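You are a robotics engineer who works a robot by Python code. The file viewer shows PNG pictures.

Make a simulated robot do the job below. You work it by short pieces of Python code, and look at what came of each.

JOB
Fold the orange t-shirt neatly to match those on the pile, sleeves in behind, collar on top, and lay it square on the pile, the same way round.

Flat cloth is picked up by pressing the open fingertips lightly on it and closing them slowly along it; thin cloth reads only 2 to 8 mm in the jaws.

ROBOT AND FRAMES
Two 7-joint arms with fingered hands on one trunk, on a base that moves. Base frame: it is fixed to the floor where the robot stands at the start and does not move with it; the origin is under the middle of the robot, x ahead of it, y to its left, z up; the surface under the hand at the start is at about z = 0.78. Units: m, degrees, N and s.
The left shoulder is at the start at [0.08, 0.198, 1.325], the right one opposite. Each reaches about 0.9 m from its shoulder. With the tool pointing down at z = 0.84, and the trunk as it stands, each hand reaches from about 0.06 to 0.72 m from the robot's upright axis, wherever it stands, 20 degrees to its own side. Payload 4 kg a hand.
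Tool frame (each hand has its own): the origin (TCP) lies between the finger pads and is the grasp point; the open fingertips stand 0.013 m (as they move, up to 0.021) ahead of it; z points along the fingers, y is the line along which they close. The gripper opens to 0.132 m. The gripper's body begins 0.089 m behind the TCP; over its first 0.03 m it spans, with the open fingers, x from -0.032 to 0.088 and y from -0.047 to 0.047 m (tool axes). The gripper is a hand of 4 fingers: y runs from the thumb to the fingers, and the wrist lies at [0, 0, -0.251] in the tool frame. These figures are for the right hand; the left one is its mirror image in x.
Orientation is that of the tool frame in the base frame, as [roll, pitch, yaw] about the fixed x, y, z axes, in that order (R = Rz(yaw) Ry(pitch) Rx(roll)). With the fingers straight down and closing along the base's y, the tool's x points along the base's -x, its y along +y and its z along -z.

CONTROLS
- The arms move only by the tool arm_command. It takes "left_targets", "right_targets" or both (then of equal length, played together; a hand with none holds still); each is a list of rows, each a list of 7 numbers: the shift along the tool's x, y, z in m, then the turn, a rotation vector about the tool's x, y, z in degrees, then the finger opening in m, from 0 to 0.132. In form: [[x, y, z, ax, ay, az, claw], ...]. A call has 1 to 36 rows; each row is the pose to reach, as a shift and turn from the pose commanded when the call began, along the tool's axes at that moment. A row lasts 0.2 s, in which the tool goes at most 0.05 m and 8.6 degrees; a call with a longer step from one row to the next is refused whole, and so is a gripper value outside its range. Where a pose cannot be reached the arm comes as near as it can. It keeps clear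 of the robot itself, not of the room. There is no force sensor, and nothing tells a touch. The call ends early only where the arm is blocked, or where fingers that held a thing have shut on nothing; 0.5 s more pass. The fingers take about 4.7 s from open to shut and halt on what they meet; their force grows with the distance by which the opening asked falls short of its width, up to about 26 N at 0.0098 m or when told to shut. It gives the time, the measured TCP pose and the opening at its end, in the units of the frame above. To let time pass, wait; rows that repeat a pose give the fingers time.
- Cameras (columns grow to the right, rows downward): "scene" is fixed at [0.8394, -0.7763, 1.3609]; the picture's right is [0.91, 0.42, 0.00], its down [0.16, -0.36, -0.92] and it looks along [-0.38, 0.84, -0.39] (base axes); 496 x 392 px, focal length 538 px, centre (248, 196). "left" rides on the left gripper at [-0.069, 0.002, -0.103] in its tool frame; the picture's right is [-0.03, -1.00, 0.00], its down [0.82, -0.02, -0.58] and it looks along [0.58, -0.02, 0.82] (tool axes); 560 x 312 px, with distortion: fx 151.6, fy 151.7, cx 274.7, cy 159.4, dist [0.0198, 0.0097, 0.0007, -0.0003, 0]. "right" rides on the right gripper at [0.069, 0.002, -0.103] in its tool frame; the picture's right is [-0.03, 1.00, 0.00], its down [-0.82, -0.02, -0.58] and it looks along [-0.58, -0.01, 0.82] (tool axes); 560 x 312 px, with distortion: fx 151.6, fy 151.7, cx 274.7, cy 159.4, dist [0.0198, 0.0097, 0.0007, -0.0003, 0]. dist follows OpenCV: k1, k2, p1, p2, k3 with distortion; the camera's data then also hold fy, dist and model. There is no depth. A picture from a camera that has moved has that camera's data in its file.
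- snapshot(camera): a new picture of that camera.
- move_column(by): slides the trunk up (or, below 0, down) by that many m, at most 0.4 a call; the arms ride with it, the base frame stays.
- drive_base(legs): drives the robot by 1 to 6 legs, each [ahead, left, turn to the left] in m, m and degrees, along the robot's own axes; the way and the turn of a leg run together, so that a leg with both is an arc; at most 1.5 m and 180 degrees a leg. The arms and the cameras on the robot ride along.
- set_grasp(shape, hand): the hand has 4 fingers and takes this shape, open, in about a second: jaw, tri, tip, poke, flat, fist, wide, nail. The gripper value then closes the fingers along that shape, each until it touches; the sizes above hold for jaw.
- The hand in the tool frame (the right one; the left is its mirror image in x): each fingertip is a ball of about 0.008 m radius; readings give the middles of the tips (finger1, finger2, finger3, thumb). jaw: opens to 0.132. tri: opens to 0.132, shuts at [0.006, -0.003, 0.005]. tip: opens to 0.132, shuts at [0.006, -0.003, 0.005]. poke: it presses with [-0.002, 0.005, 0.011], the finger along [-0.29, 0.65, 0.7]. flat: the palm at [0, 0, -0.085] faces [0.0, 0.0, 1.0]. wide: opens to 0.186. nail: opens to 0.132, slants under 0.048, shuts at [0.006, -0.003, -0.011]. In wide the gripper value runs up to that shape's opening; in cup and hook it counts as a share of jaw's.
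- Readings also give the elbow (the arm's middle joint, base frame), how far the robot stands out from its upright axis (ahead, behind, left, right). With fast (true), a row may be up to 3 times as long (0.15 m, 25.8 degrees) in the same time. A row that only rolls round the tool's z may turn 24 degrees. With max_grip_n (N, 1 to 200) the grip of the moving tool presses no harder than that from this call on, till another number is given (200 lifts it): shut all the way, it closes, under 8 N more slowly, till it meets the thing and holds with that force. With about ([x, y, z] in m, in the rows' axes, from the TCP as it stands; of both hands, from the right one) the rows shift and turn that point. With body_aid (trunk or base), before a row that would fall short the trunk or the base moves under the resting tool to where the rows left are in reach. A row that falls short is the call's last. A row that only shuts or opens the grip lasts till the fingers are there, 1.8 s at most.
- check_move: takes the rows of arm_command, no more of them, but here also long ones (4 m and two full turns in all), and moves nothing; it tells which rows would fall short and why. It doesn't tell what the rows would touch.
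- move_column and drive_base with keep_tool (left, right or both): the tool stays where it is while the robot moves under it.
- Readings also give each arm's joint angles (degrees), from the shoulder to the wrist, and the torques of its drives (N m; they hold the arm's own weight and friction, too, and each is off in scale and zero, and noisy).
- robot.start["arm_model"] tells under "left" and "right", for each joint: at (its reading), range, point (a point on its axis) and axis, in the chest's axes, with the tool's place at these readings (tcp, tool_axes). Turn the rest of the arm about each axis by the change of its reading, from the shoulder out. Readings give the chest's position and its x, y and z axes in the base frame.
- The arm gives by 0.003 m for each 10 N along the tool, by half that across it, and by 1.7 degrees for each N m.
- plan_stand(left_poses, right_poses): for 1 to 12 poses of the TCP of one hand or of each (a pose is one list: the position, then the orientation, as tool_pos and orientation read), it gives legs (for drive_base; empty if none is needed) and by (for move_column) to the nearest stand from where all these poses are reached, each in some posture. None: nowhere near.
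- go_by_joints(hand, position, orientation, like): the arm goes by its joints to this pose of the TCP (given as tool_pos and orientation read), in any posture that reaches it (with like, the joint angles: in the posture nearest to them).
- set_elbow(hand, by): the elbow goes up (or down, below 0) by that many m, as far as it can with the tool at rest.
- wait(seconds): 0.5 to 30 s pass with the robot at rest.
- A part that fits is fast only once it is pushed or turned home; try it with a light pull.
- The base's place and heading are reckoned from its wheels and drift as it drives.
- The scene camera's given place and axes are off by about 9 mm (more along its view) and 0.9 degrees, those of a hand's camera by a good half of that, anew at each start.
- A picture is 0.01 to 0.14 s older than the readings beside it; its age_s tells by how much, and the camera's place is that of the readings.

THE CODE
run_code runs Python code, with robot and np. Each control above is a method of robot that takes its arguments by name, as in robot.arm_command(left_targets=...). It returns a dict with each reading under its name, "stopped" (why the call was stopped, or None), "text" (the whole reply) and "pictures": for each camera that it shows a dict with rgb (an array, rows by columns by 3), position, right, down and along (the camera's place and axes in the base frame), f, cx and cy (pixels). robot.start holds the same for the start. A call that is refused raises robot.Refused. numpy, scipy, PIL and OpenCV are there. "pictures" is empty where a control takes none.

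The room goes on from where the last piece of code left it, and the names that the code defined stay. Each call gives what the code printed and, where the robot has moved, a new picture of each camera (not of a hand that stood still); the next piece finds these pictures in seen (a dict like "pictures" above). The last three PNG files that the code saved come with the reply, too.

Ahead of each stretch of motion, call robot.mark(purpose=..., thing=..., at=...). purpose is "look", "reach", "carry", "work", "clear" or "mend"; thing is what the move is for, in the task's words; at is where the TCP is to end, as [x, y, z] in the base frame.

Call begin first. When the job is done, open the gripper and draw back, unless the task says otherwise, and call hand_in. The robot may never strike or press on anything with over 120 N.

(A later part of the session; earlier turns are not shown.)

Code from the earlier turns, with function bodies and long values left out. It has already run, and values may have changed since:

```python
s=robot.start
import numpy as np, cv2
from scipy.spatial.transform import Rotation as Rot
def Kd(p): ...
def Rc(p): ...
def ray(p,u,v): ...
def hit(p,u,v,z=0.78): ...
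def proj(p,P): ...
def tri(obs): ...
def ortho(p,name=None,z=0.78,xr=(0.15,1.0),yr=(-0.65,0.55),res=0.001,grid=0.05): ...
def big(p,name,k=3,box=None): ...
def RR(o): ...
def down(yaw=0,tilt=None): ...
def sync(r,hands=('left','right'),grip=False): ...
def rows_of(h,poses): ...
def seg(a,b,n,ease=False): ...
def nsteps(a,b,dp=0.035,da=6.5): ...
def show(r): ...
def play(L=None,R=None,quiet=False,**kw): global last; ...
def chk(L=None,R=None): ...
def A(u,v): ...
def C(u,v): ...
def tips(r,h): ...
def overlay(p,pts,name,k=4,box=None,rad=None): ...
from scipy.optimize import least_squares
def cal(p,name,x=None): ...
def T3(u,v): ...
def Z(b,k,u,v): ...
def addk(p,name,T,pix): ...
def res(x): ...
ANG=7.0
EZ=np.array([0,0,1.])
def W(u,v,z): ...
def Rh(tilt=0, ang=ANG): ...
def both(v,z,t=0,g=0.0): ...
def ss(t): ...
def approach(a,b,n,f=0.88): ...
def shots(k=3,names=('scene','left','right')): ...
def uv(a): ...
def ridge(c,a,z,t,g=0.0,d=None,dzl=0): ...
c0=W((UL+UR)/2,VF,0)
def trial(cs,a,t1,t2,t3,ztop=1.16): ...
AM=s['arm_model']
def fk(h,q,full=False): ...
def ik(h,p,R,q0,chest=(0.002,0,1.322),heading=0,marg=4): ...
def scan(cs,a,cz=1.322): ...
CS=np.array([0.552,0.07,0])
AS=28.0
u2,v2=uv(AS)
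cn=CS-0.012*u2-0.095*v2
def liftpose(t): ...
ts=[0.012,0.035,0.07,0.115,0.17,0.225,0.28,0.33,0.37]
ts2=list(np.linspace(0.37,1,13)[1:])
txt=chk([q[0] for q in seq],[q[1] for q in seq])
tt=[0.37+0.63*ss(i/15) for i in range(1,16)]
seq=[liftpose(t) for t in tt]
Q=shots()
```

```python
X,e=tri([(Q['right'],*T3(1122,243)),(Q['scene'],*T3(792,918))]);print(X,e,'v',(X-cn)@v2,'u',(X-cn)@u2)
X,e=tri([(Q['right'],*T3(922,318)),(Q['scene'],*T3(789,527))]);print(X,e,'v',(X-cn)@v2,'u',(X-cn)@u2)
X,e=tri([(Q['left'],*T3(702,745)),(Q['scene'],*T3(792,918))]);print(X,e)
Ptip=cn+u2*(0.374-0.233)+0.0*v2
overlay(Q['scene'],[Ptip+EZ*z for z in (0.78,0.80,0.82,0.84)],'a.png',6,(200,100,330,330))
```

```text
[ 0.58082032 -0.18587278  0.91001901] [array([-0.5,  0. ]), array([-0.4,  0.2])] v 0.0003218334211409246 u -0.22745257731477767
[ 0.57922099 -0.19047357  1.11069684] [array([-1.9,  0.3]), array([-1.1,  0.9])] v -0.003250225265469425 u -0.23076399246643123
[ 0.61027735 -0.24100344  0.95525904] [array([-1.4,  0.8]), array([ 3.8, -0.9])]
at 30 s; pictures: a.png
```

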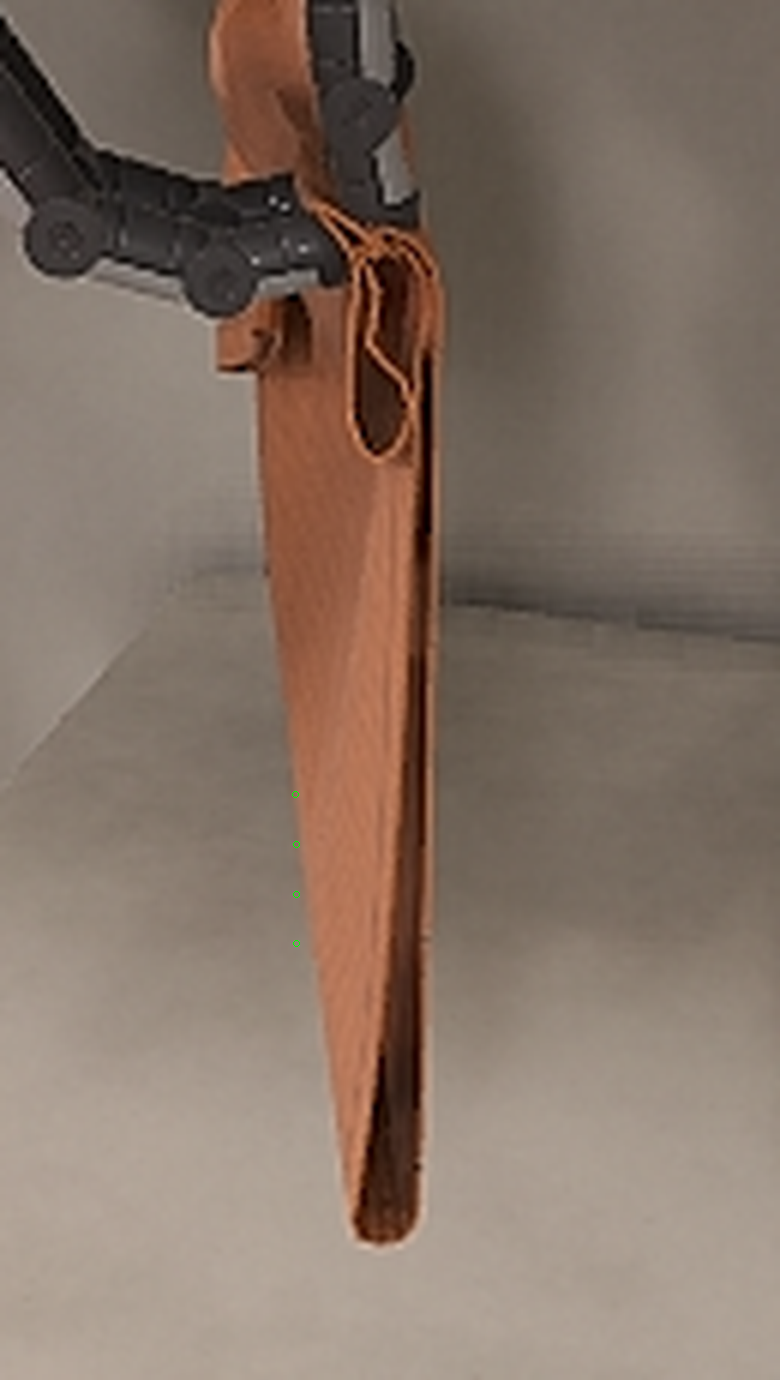

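```python
def rp(v,z,t,g=0.0): return ridge(cn+v*v2,AS,z,t,g)
n=16;seq=[]
for i in range(1,n+1):
    t=ss(i/n)
    z=1.16-0.205*t
    v=-0.012+0.209*(t-0.06*np.sin(np.pi*min(1,t/0.7))**1*(1-t))
    seq.append(rp(v,z,45-23*t))
print([(round(float((q[1][0]-cn)@v2),3),round(q[1][0][2],3)) for q in seq])
txt=chk([q[0] for q in seq],[q[1] for q in seq]);print(txt[:400])
if txt.startswith('every'):
    robot.mark(purpose='work',thing='fold the far sleeve and side of the orange t-shirt under',at=[float(v) for v in seq[-1][1][0]])
    r=play([q[0] for q in seq],[q[1] for q in seq])
    Q=shots()
```

```text
[(-0.007, np.float64(1.153)), (0.001, np.float64(1.144)), (0.01, np.float64(1.132)), (0.022, np.float64(1.119)), (0.035, np.float64(1.105)), (0.051, np.float64(1.09)), (0.069, np.float64(1.074)), (0.088, np.float64(1.057)), (0.106, np.float64(1.041)), (0.125, np.float64(1.025)), (0.141, np.float64(1.01)), (0.156, np.float64(0.996)), (0.169, np.float64(0.983)), (0.18, np.float64(0.971)), (0.19, np.float64(0.962)), (0.197, np.float64(0.955))]
every row is in reach
left fingertips at the last pose, as now bent (base frame): [[0.539, 0.299, 0.951], [0.556, 0.267, 0.952], [0.569, 0.274, 0.956], [0.552, 0.306, 0.955]]
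right fingertips at the last pose, as now bent (base frame): [[0.747, -0.089, 0.953], [0.728, -0.058, 0.951], [0.741, -0.051, 0.956], [0.76, -0.082, 0.955]]
stopped None t 36.1
  left [0.5521, 0.2857, 0.9562] [-157.6, 0.1, -62.0] w 0.0099 q [6.3, -7.2, 47.5, 84.3, 124.6, 129.9, -28.7] el [0.194, 0.21, 1.046]
  right [0.7421, -0.0714, 0.9557] [-157.8, 0.2, -62.2] w 0.0101 q [-8.0, 37.3, 39.2, 22.1, 160.0, 92.7, -47.7] el [0.351, -0.159, 1.18]
  chest [0.0036, 0.0004, 1.3177] base [0.002, 0.002, 0.2]
at 37 s; pictures: scene, right, left, scene_b.png, left_b.png, right_b.png
```

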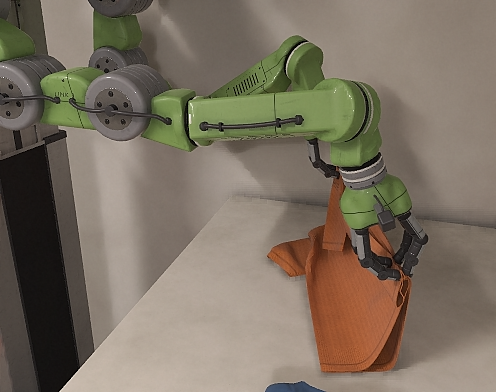

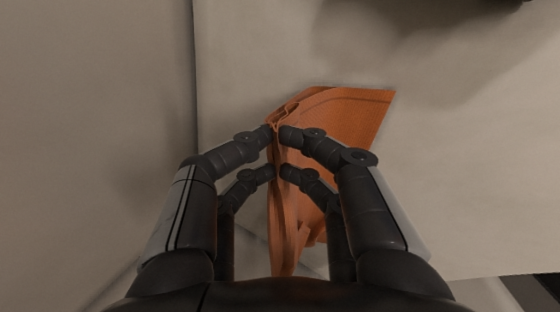

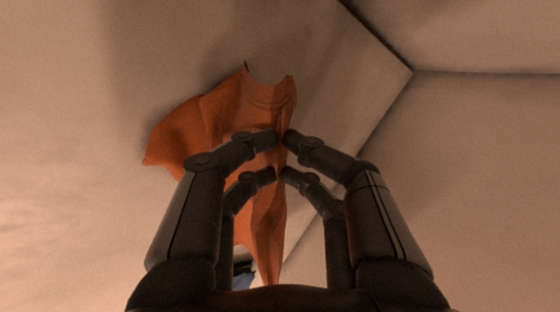

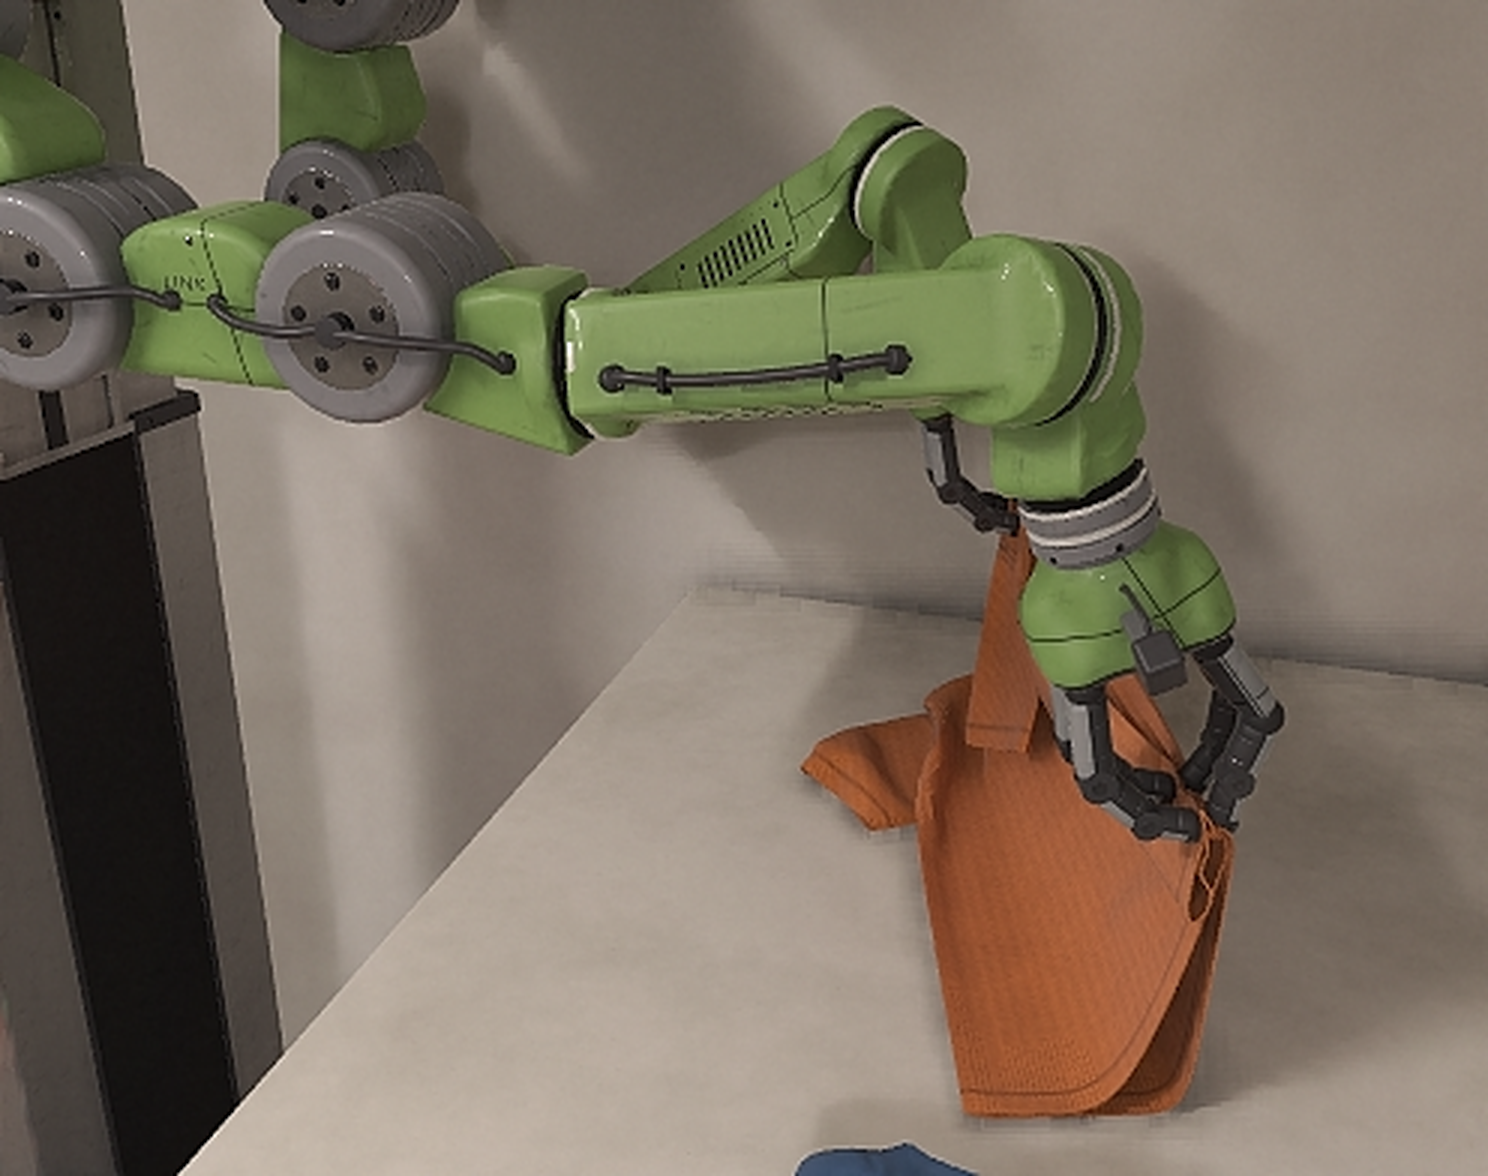

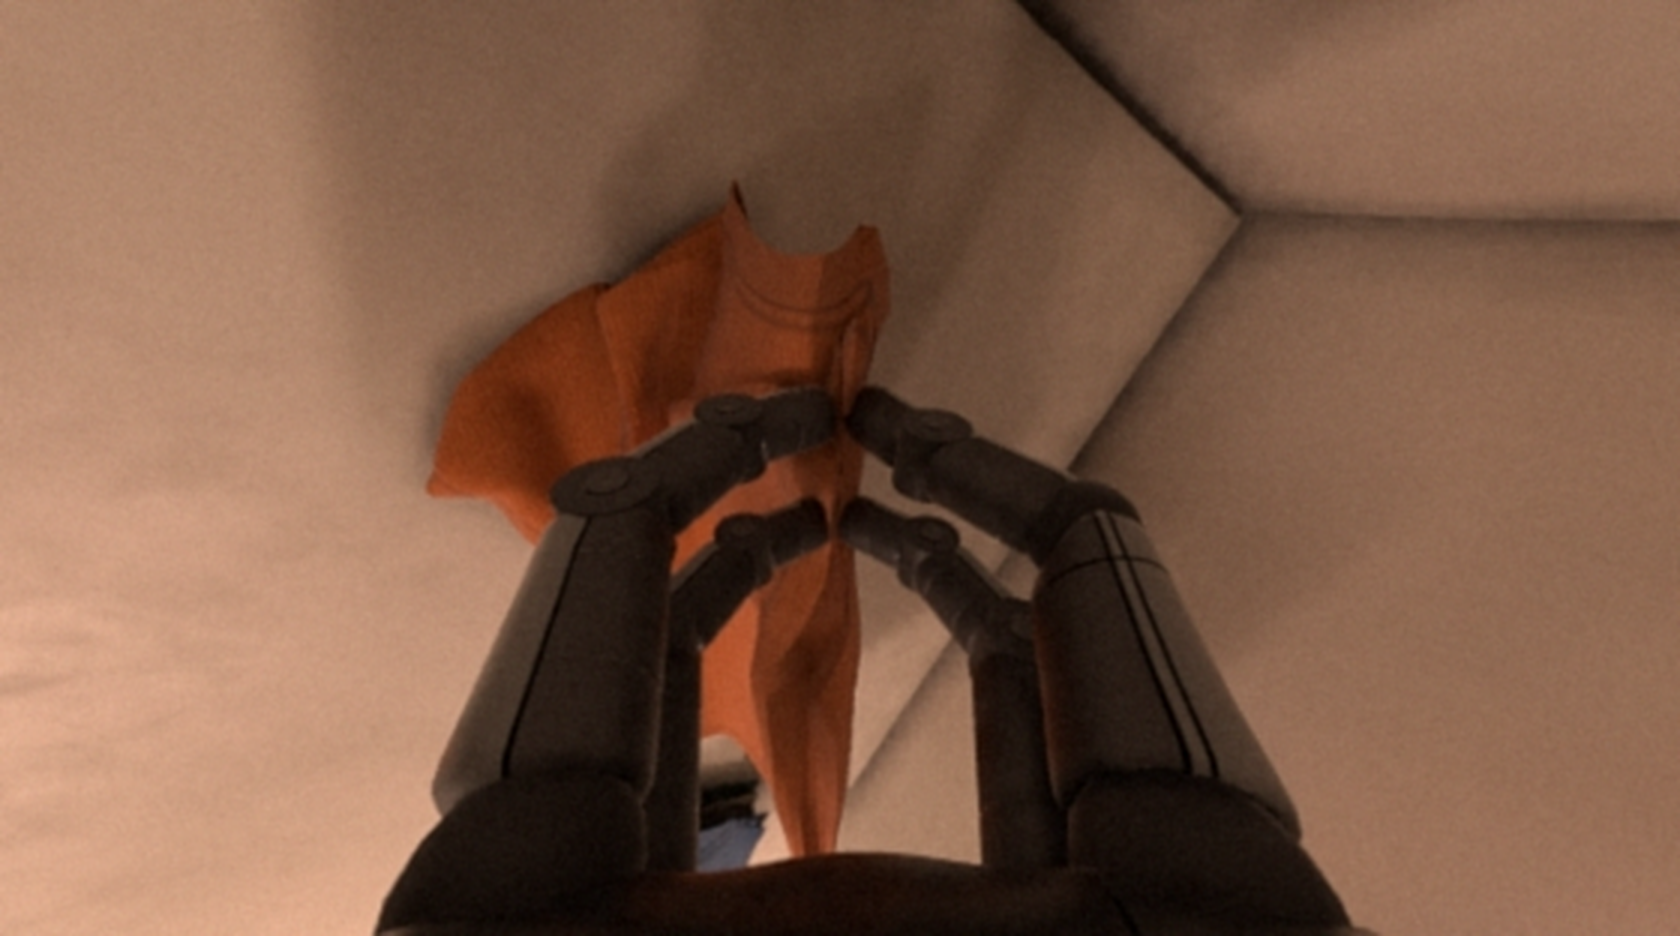

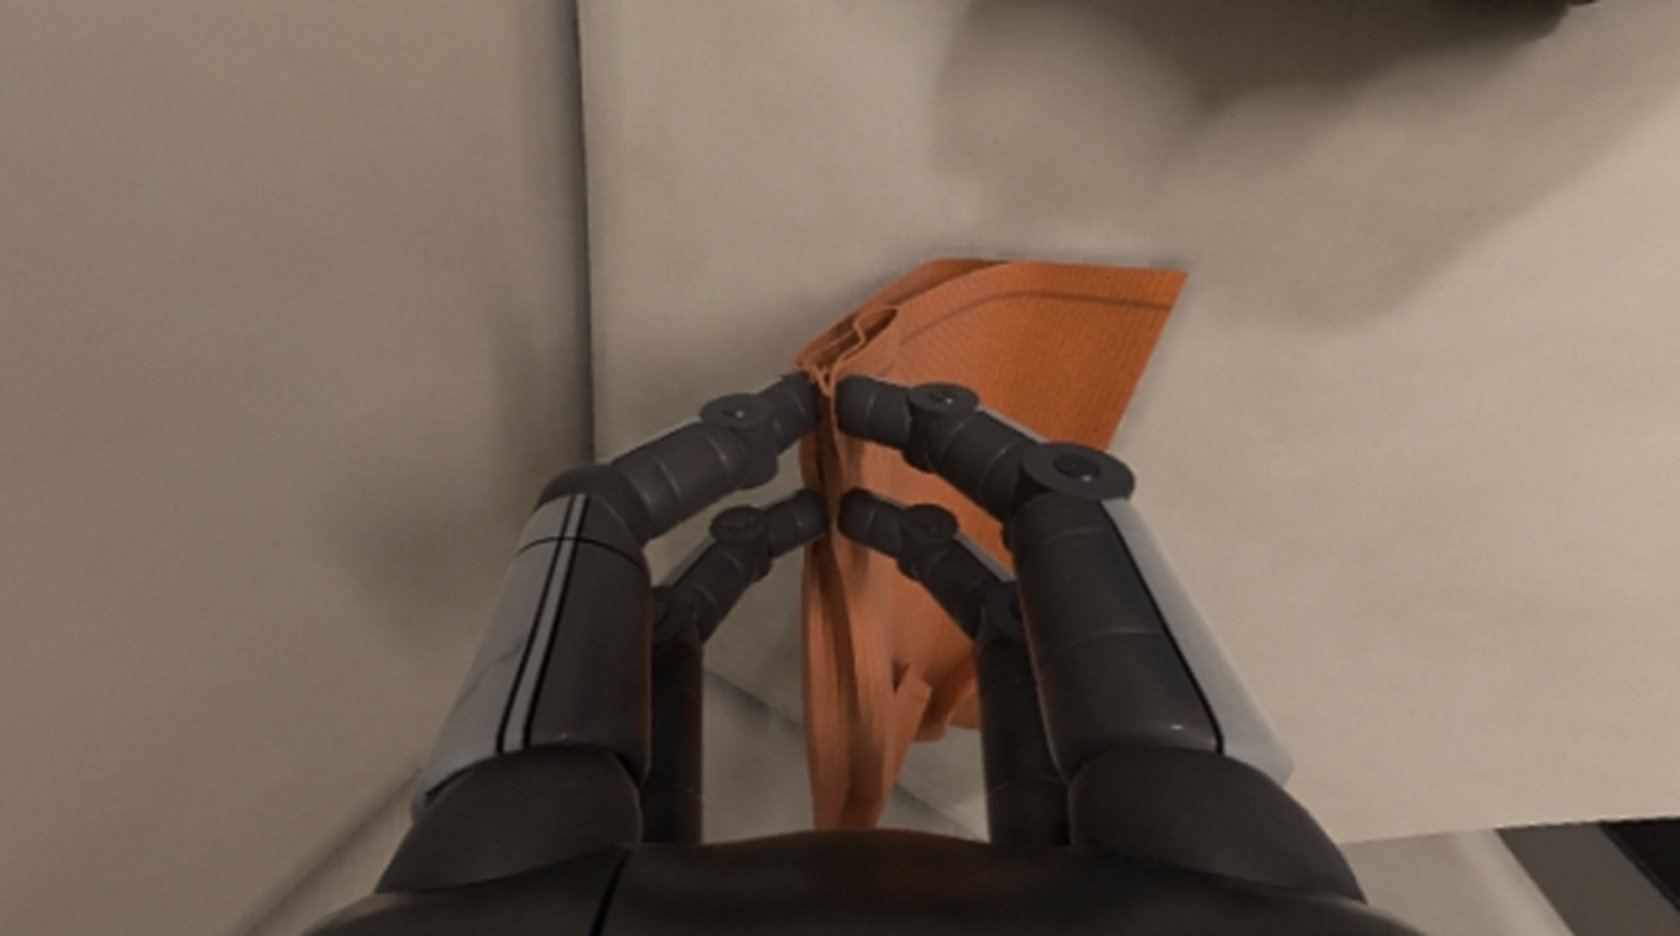

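```python
def loc(X): return np.round([(X-cn)@u2,(X-cn)@v2,X[2]],3)
print('hem corner',loc(tri([(Q['right'],*T3(1189,272)),(Q['scene'],*T3(965,1113))])[0]))
print('sleeve tip',loc(tri([(Q['left'],*T3(426,492)),(Q['scene'],*T3(801,768))])[0]))
print('shoulder seam',loc(tri([(Q['left'],*T3(600,285)),(Q['scene'],*T3(930,695))])[0]))
for n,a in {'slbot':(871,831),'pit':(917,823),'tip':(801,768),'mid':(940,965)}.items(): print(n,loc(hit(Q['scene'],*T3(*a),0.784)))
big(Q['scene'],'a.png',8,(255,205,395,300))
big(Q['left'],'b.png',8,(130,50,310,200))
```

```text
hem corner [-0.226  0.091  0.786]
sleeve tip [0.124 0.037 0.791]
shoulder seam [0.223 0.144 0.795]
slbot [0.049 0.077 0.784]
pit [0.057 0.109 0.784]
tip [0.136 0.038 0.784]
mid [-0.099  0.099  0.784]
at 37 s; pictures: a.png, b.png
```

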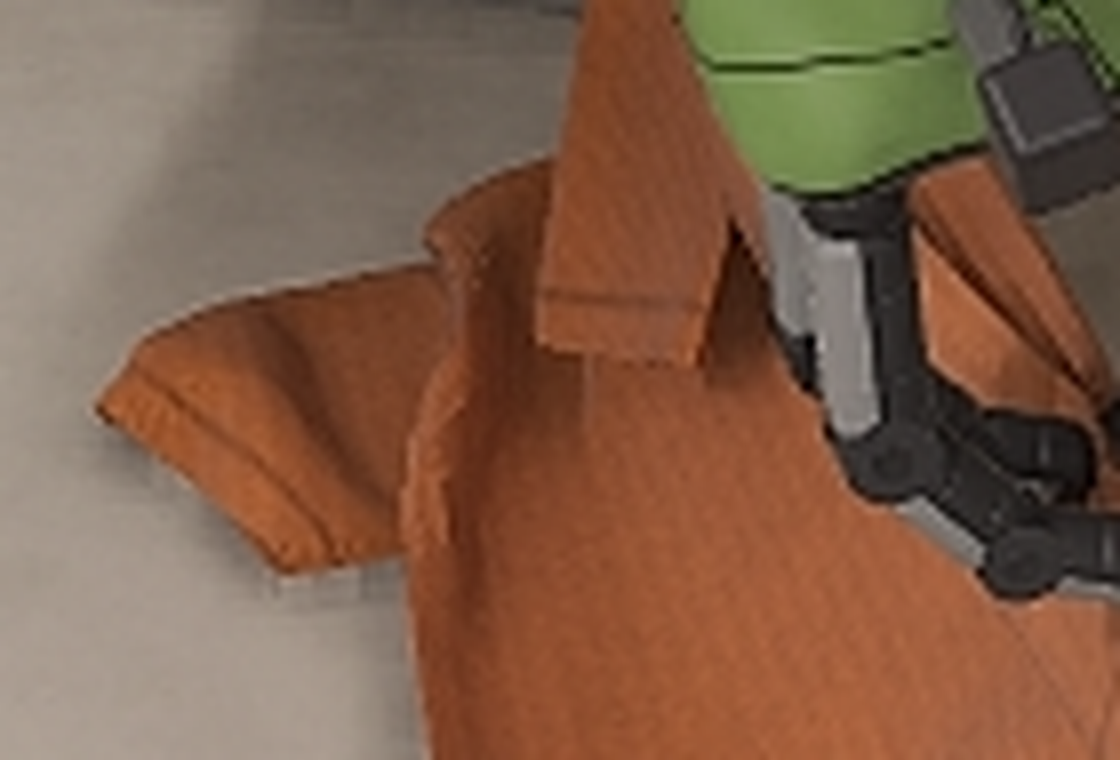

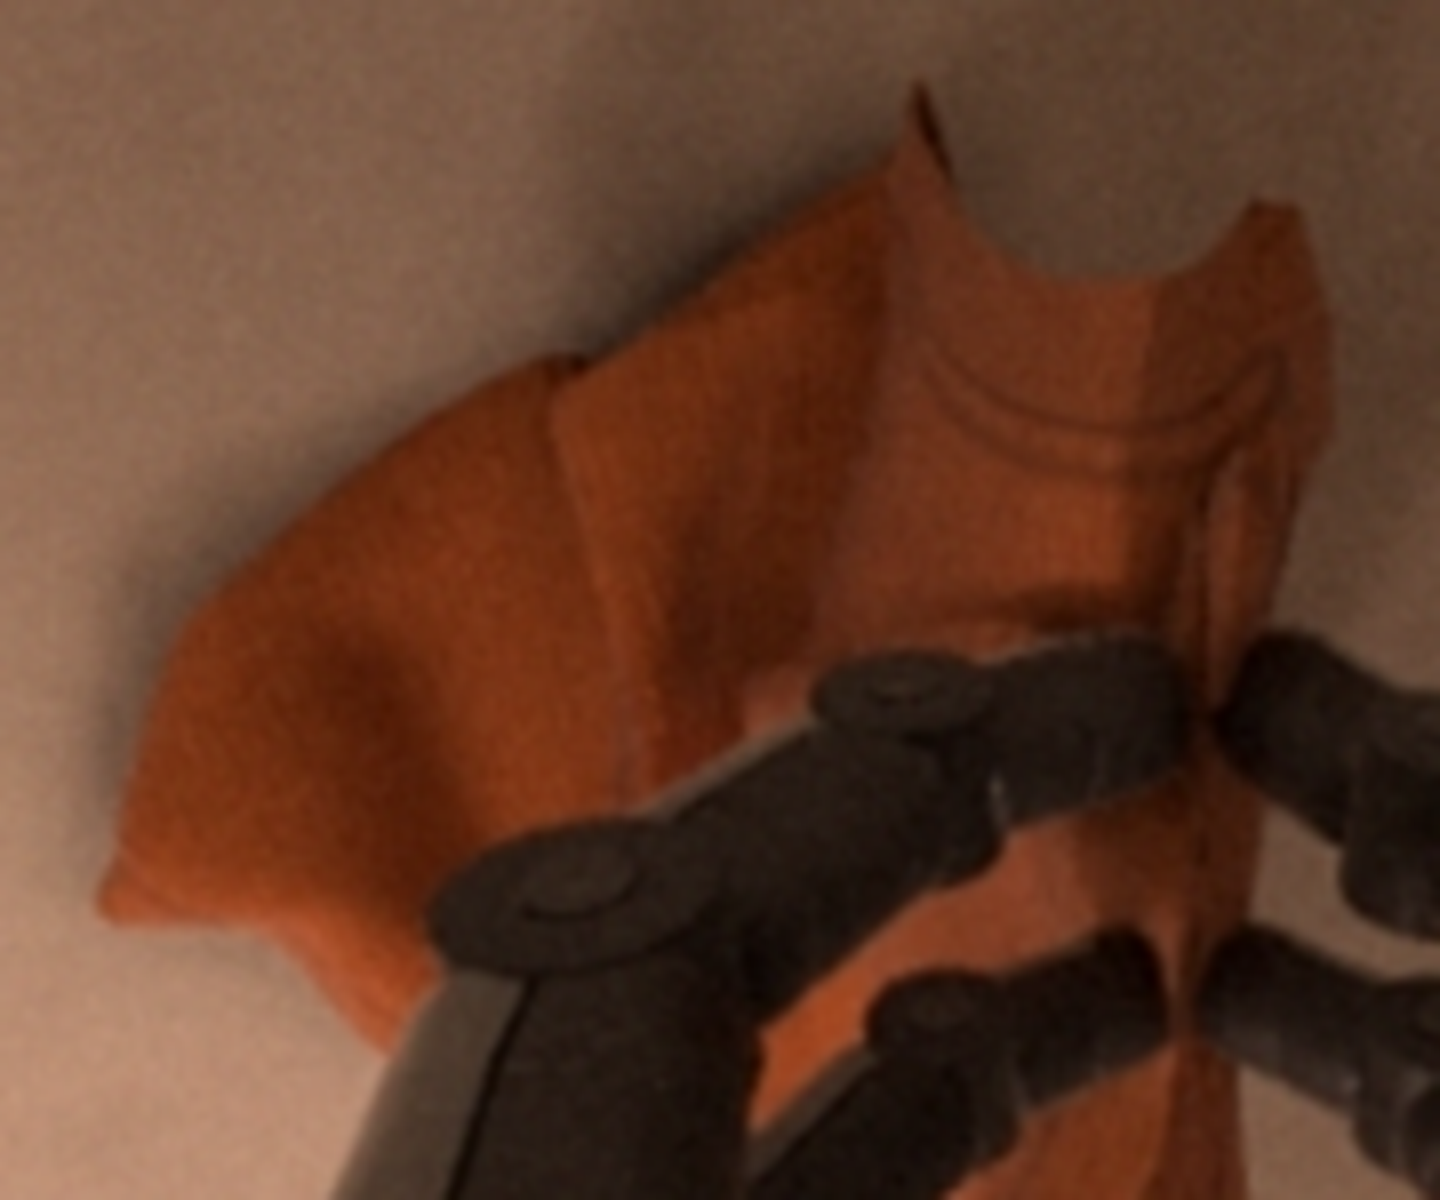

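```python
seq=[rp(0.197+0.042*ss(i/5),0.955+0.003*i/5,22+3*i/5) for i in range(1,6)]
txt=chk([q[0] for q in seq],[q[1] for q in seq]);print(txt[:500])
if txt.startswith('every'):
    r=play([q[0] for q in seq],[q[1] for q in seq])
    Q=shots()
```

```text
every row is in reach
left fingertips at the last pose, as now bent (base frame): [[0.576, 0.319, 0.954], [0.593, 0.287, 0.953], [0.606, 0.294, 0.96], [0.589, 0.326, 0.96]]
right fingertips at the last pose, as now bent (base frame): [[0.783, -0.07, 0.954], [0.766, -0.038, 0.954], [0.778, -0.032, 0.959], [0.797, -0.062, 0.959]]
stopped None t 38.9
  left [0.5896, 0.305, 0.959] [-154.9, 0.0, -62.1] w 0.0098 q [7.8, -1.1, 45.5, 78.7, 128.8, 123.0, -25.7] el [0.219, 0.217, 1.052]
  right [0.7791, -0.0518, 0.9579] [-155.0, 0.1, -62.2] w 0.0101 q [-9.0, 50.8, 23.6, 20.6, 164.0, 84.4, -44.2] el [0.378, -0.15, 1.198]
  chest [0.0044, 0.0007, 1.314] base [0.002, 0.002, 0.2]
at 40 s; pictures: scene, right, left, scene_b.png, left_b.png, right_b.png
```

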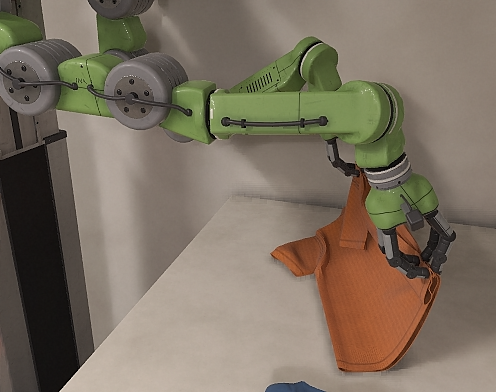

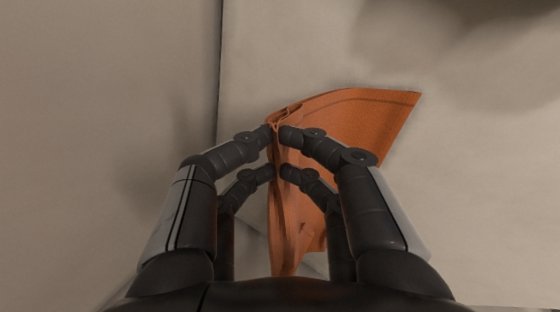

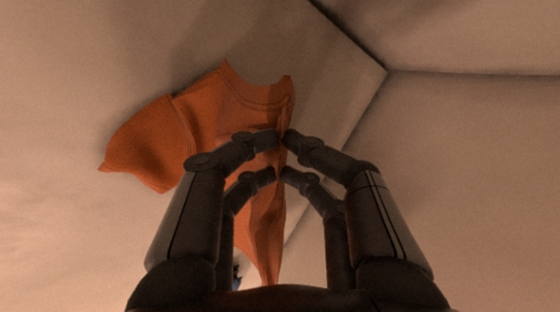

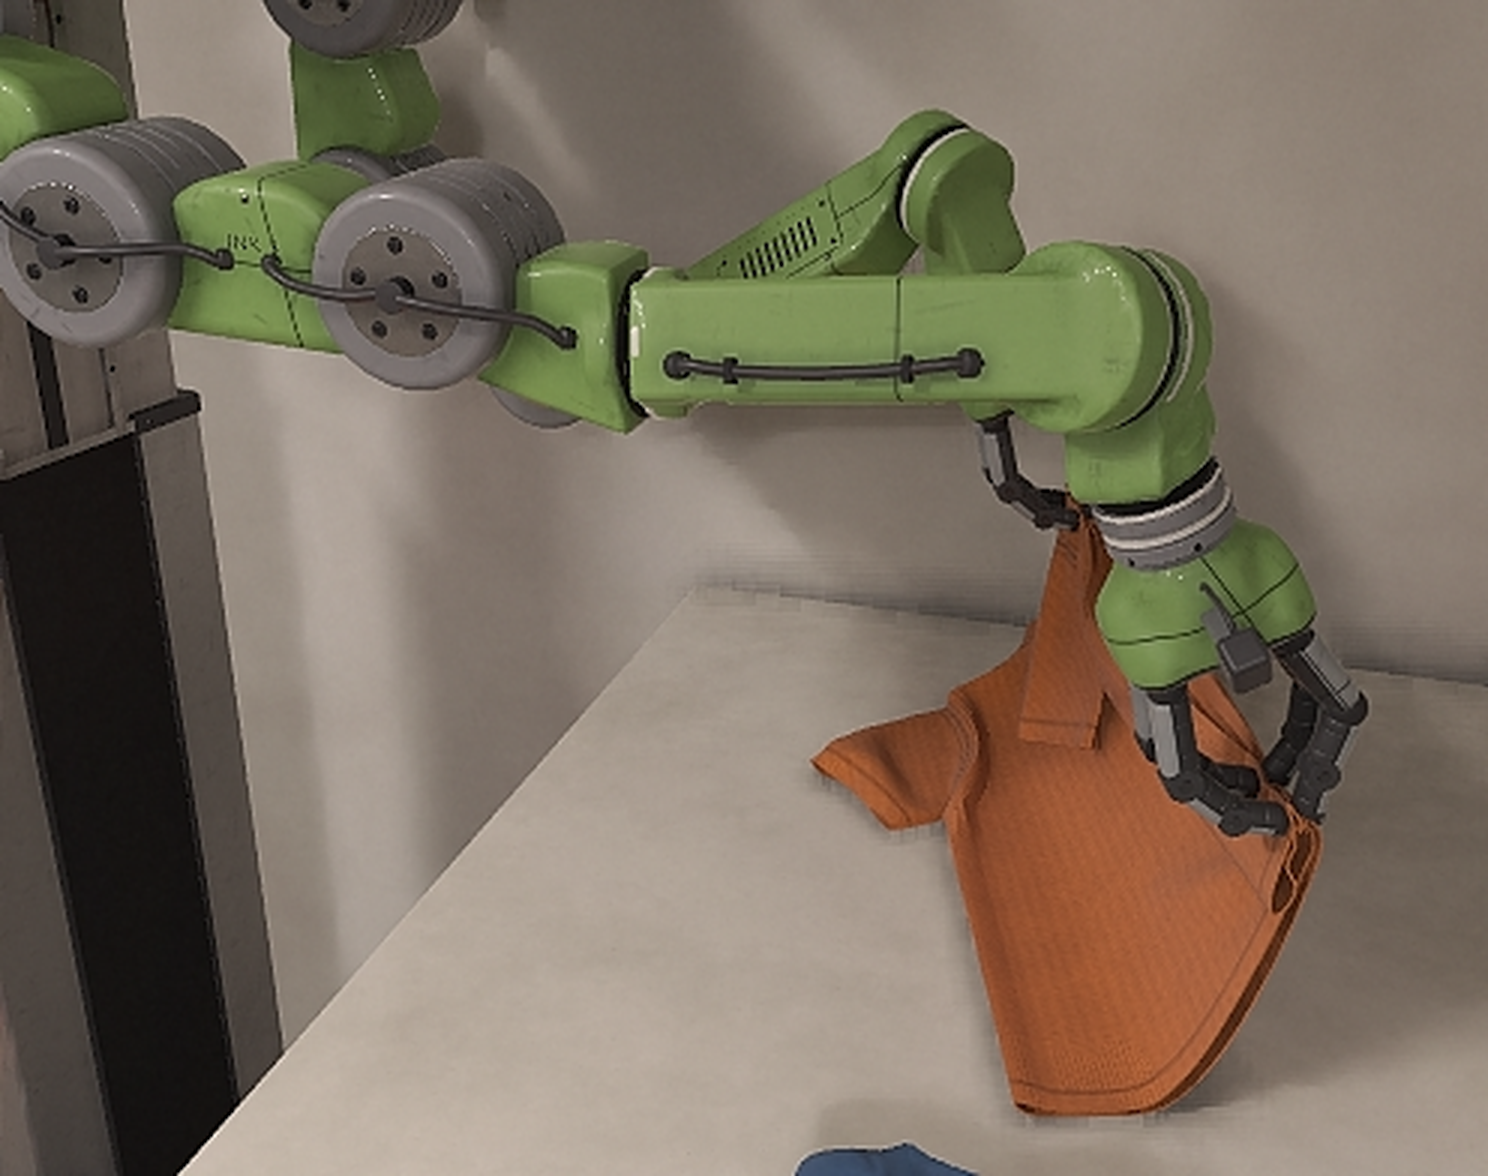

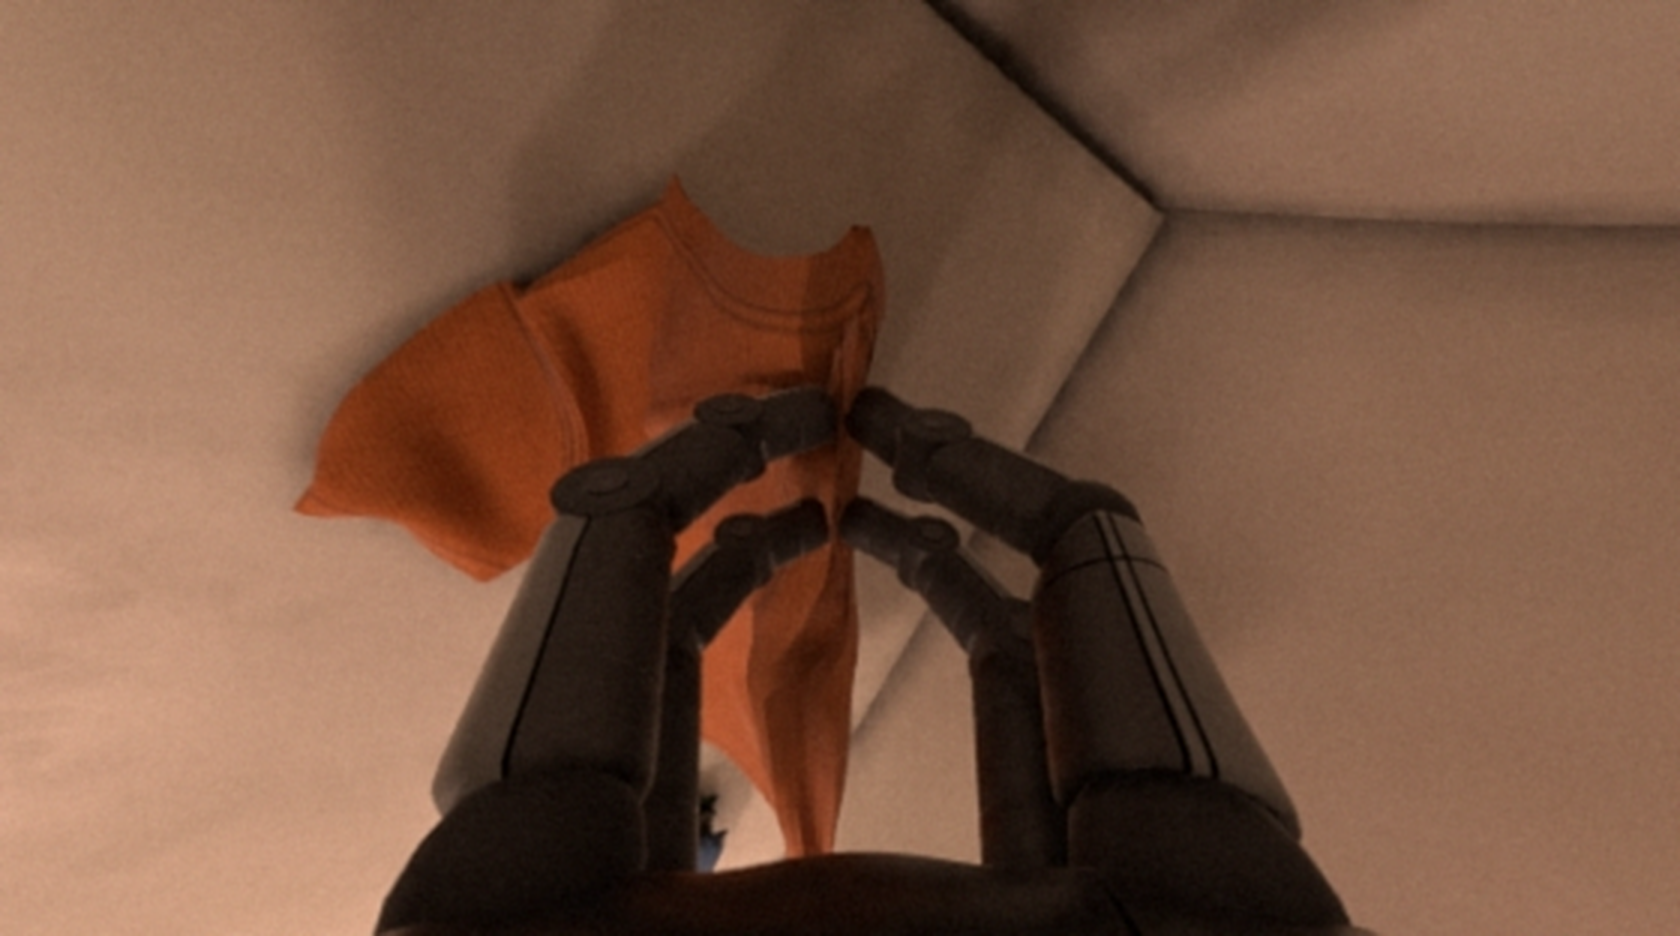

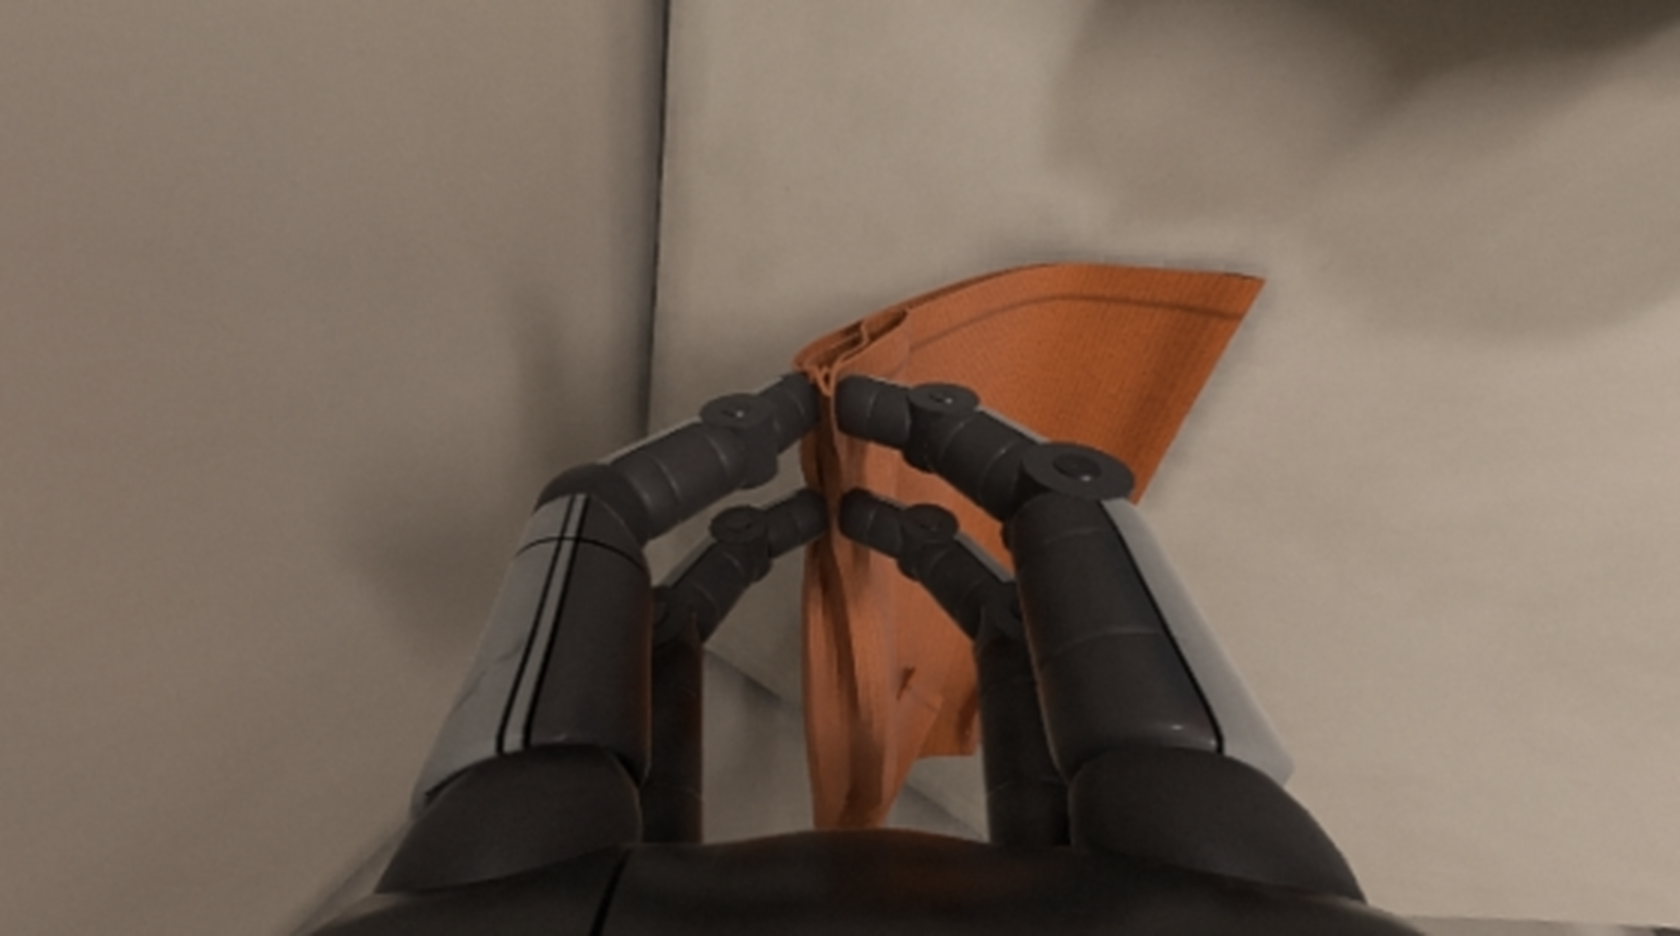

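```python
eh=loc(tri([(Q['right'],*T3(1265,279)),(Q['scene'],*T3(1015,1107))])[0]);print('hem corner',eh)
print('sleeve tip',loc(tri([(Q['left'],*T3(294,511)),(Q['scene'],*T3(811,762))])[0]))
for n,a in {'slbot':(890,830),'pit':(945,822),'mid':(982,965)}.items(): print(n,loc(hit(Q['scene'],*T3(*a),0.784)))
# body swings back over the flap on a slightly convex path
way=np.array([[0.239,0.958],[0.205,0.952],[0.17,0.937],[0.135,0.914],[0.10,0.884],[0.075,0.858],[0.058,0.838]])
from scipy.interpolate import CubicSpline
sl=np.r_[0,np.cumsum(np.linalg.norm(np.diff(way,axis=0),axis=1))];cs_=CubicSpline(sl/sl[-1],way)
n=16
seq=[rp(*cs_(ss(i/n)),25-5*i/n) for i in range(1,n+1)]
txt=chk([q[0] for q in seq],[q[1] for q in seq]);print(txt[:200])
if txt.startswith('every'):
    robot.mark(purpose='work',thing='lay the orange t-shirt back over both folded sides',at=[float(v) for v in rp(0.03,0.80,20)[1][0]])
    r=play([q[0] for q in seq],[q[1] for q in seq])
    Q=shots()
```

```text
hem corner [-0.225  0.116  0.788]
sleeve tip [0.13  0.044 0.792]
slbot [0.049 0.09  0.784]
pit [0.057 0.128 0.784]
mid [-0.101  0.123  0.784]
every row is in reach
left fingertips at the last pose, as now bent (base frame): [[0.417, 0.234, 0.834], [0.433, 0.202, 0.833], [0.446, 0.209, 0.839], [0.43, 0.241, 0.839]]
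right fingertips at the la
stopped None t 47.3
  left [0.4297, 0.2198, 0.839] [-160.2, 0.0, -61.9] w 0.0098 q [-3.8, -29.7, 36.9, 102.7, 132.4, 113.4, -7.5] el [0.054, 0.199, 1.006]
  right [0.6195, -0.1372, 0.8393] [-160.1, 0.1, -62.2] w 0.0101 q [-2.5, 1.2, 48.8, 48.7, 159.2, 96.7, -54.7] el [0.2349, -0.191, 1.066]
  chest [0.0025, 0.0001, 1.314] base [0.002, 0.002, 0.2]
at 47 s; pictures: scene, right, left, scene_b.png, left_b.png, right_b.png
```

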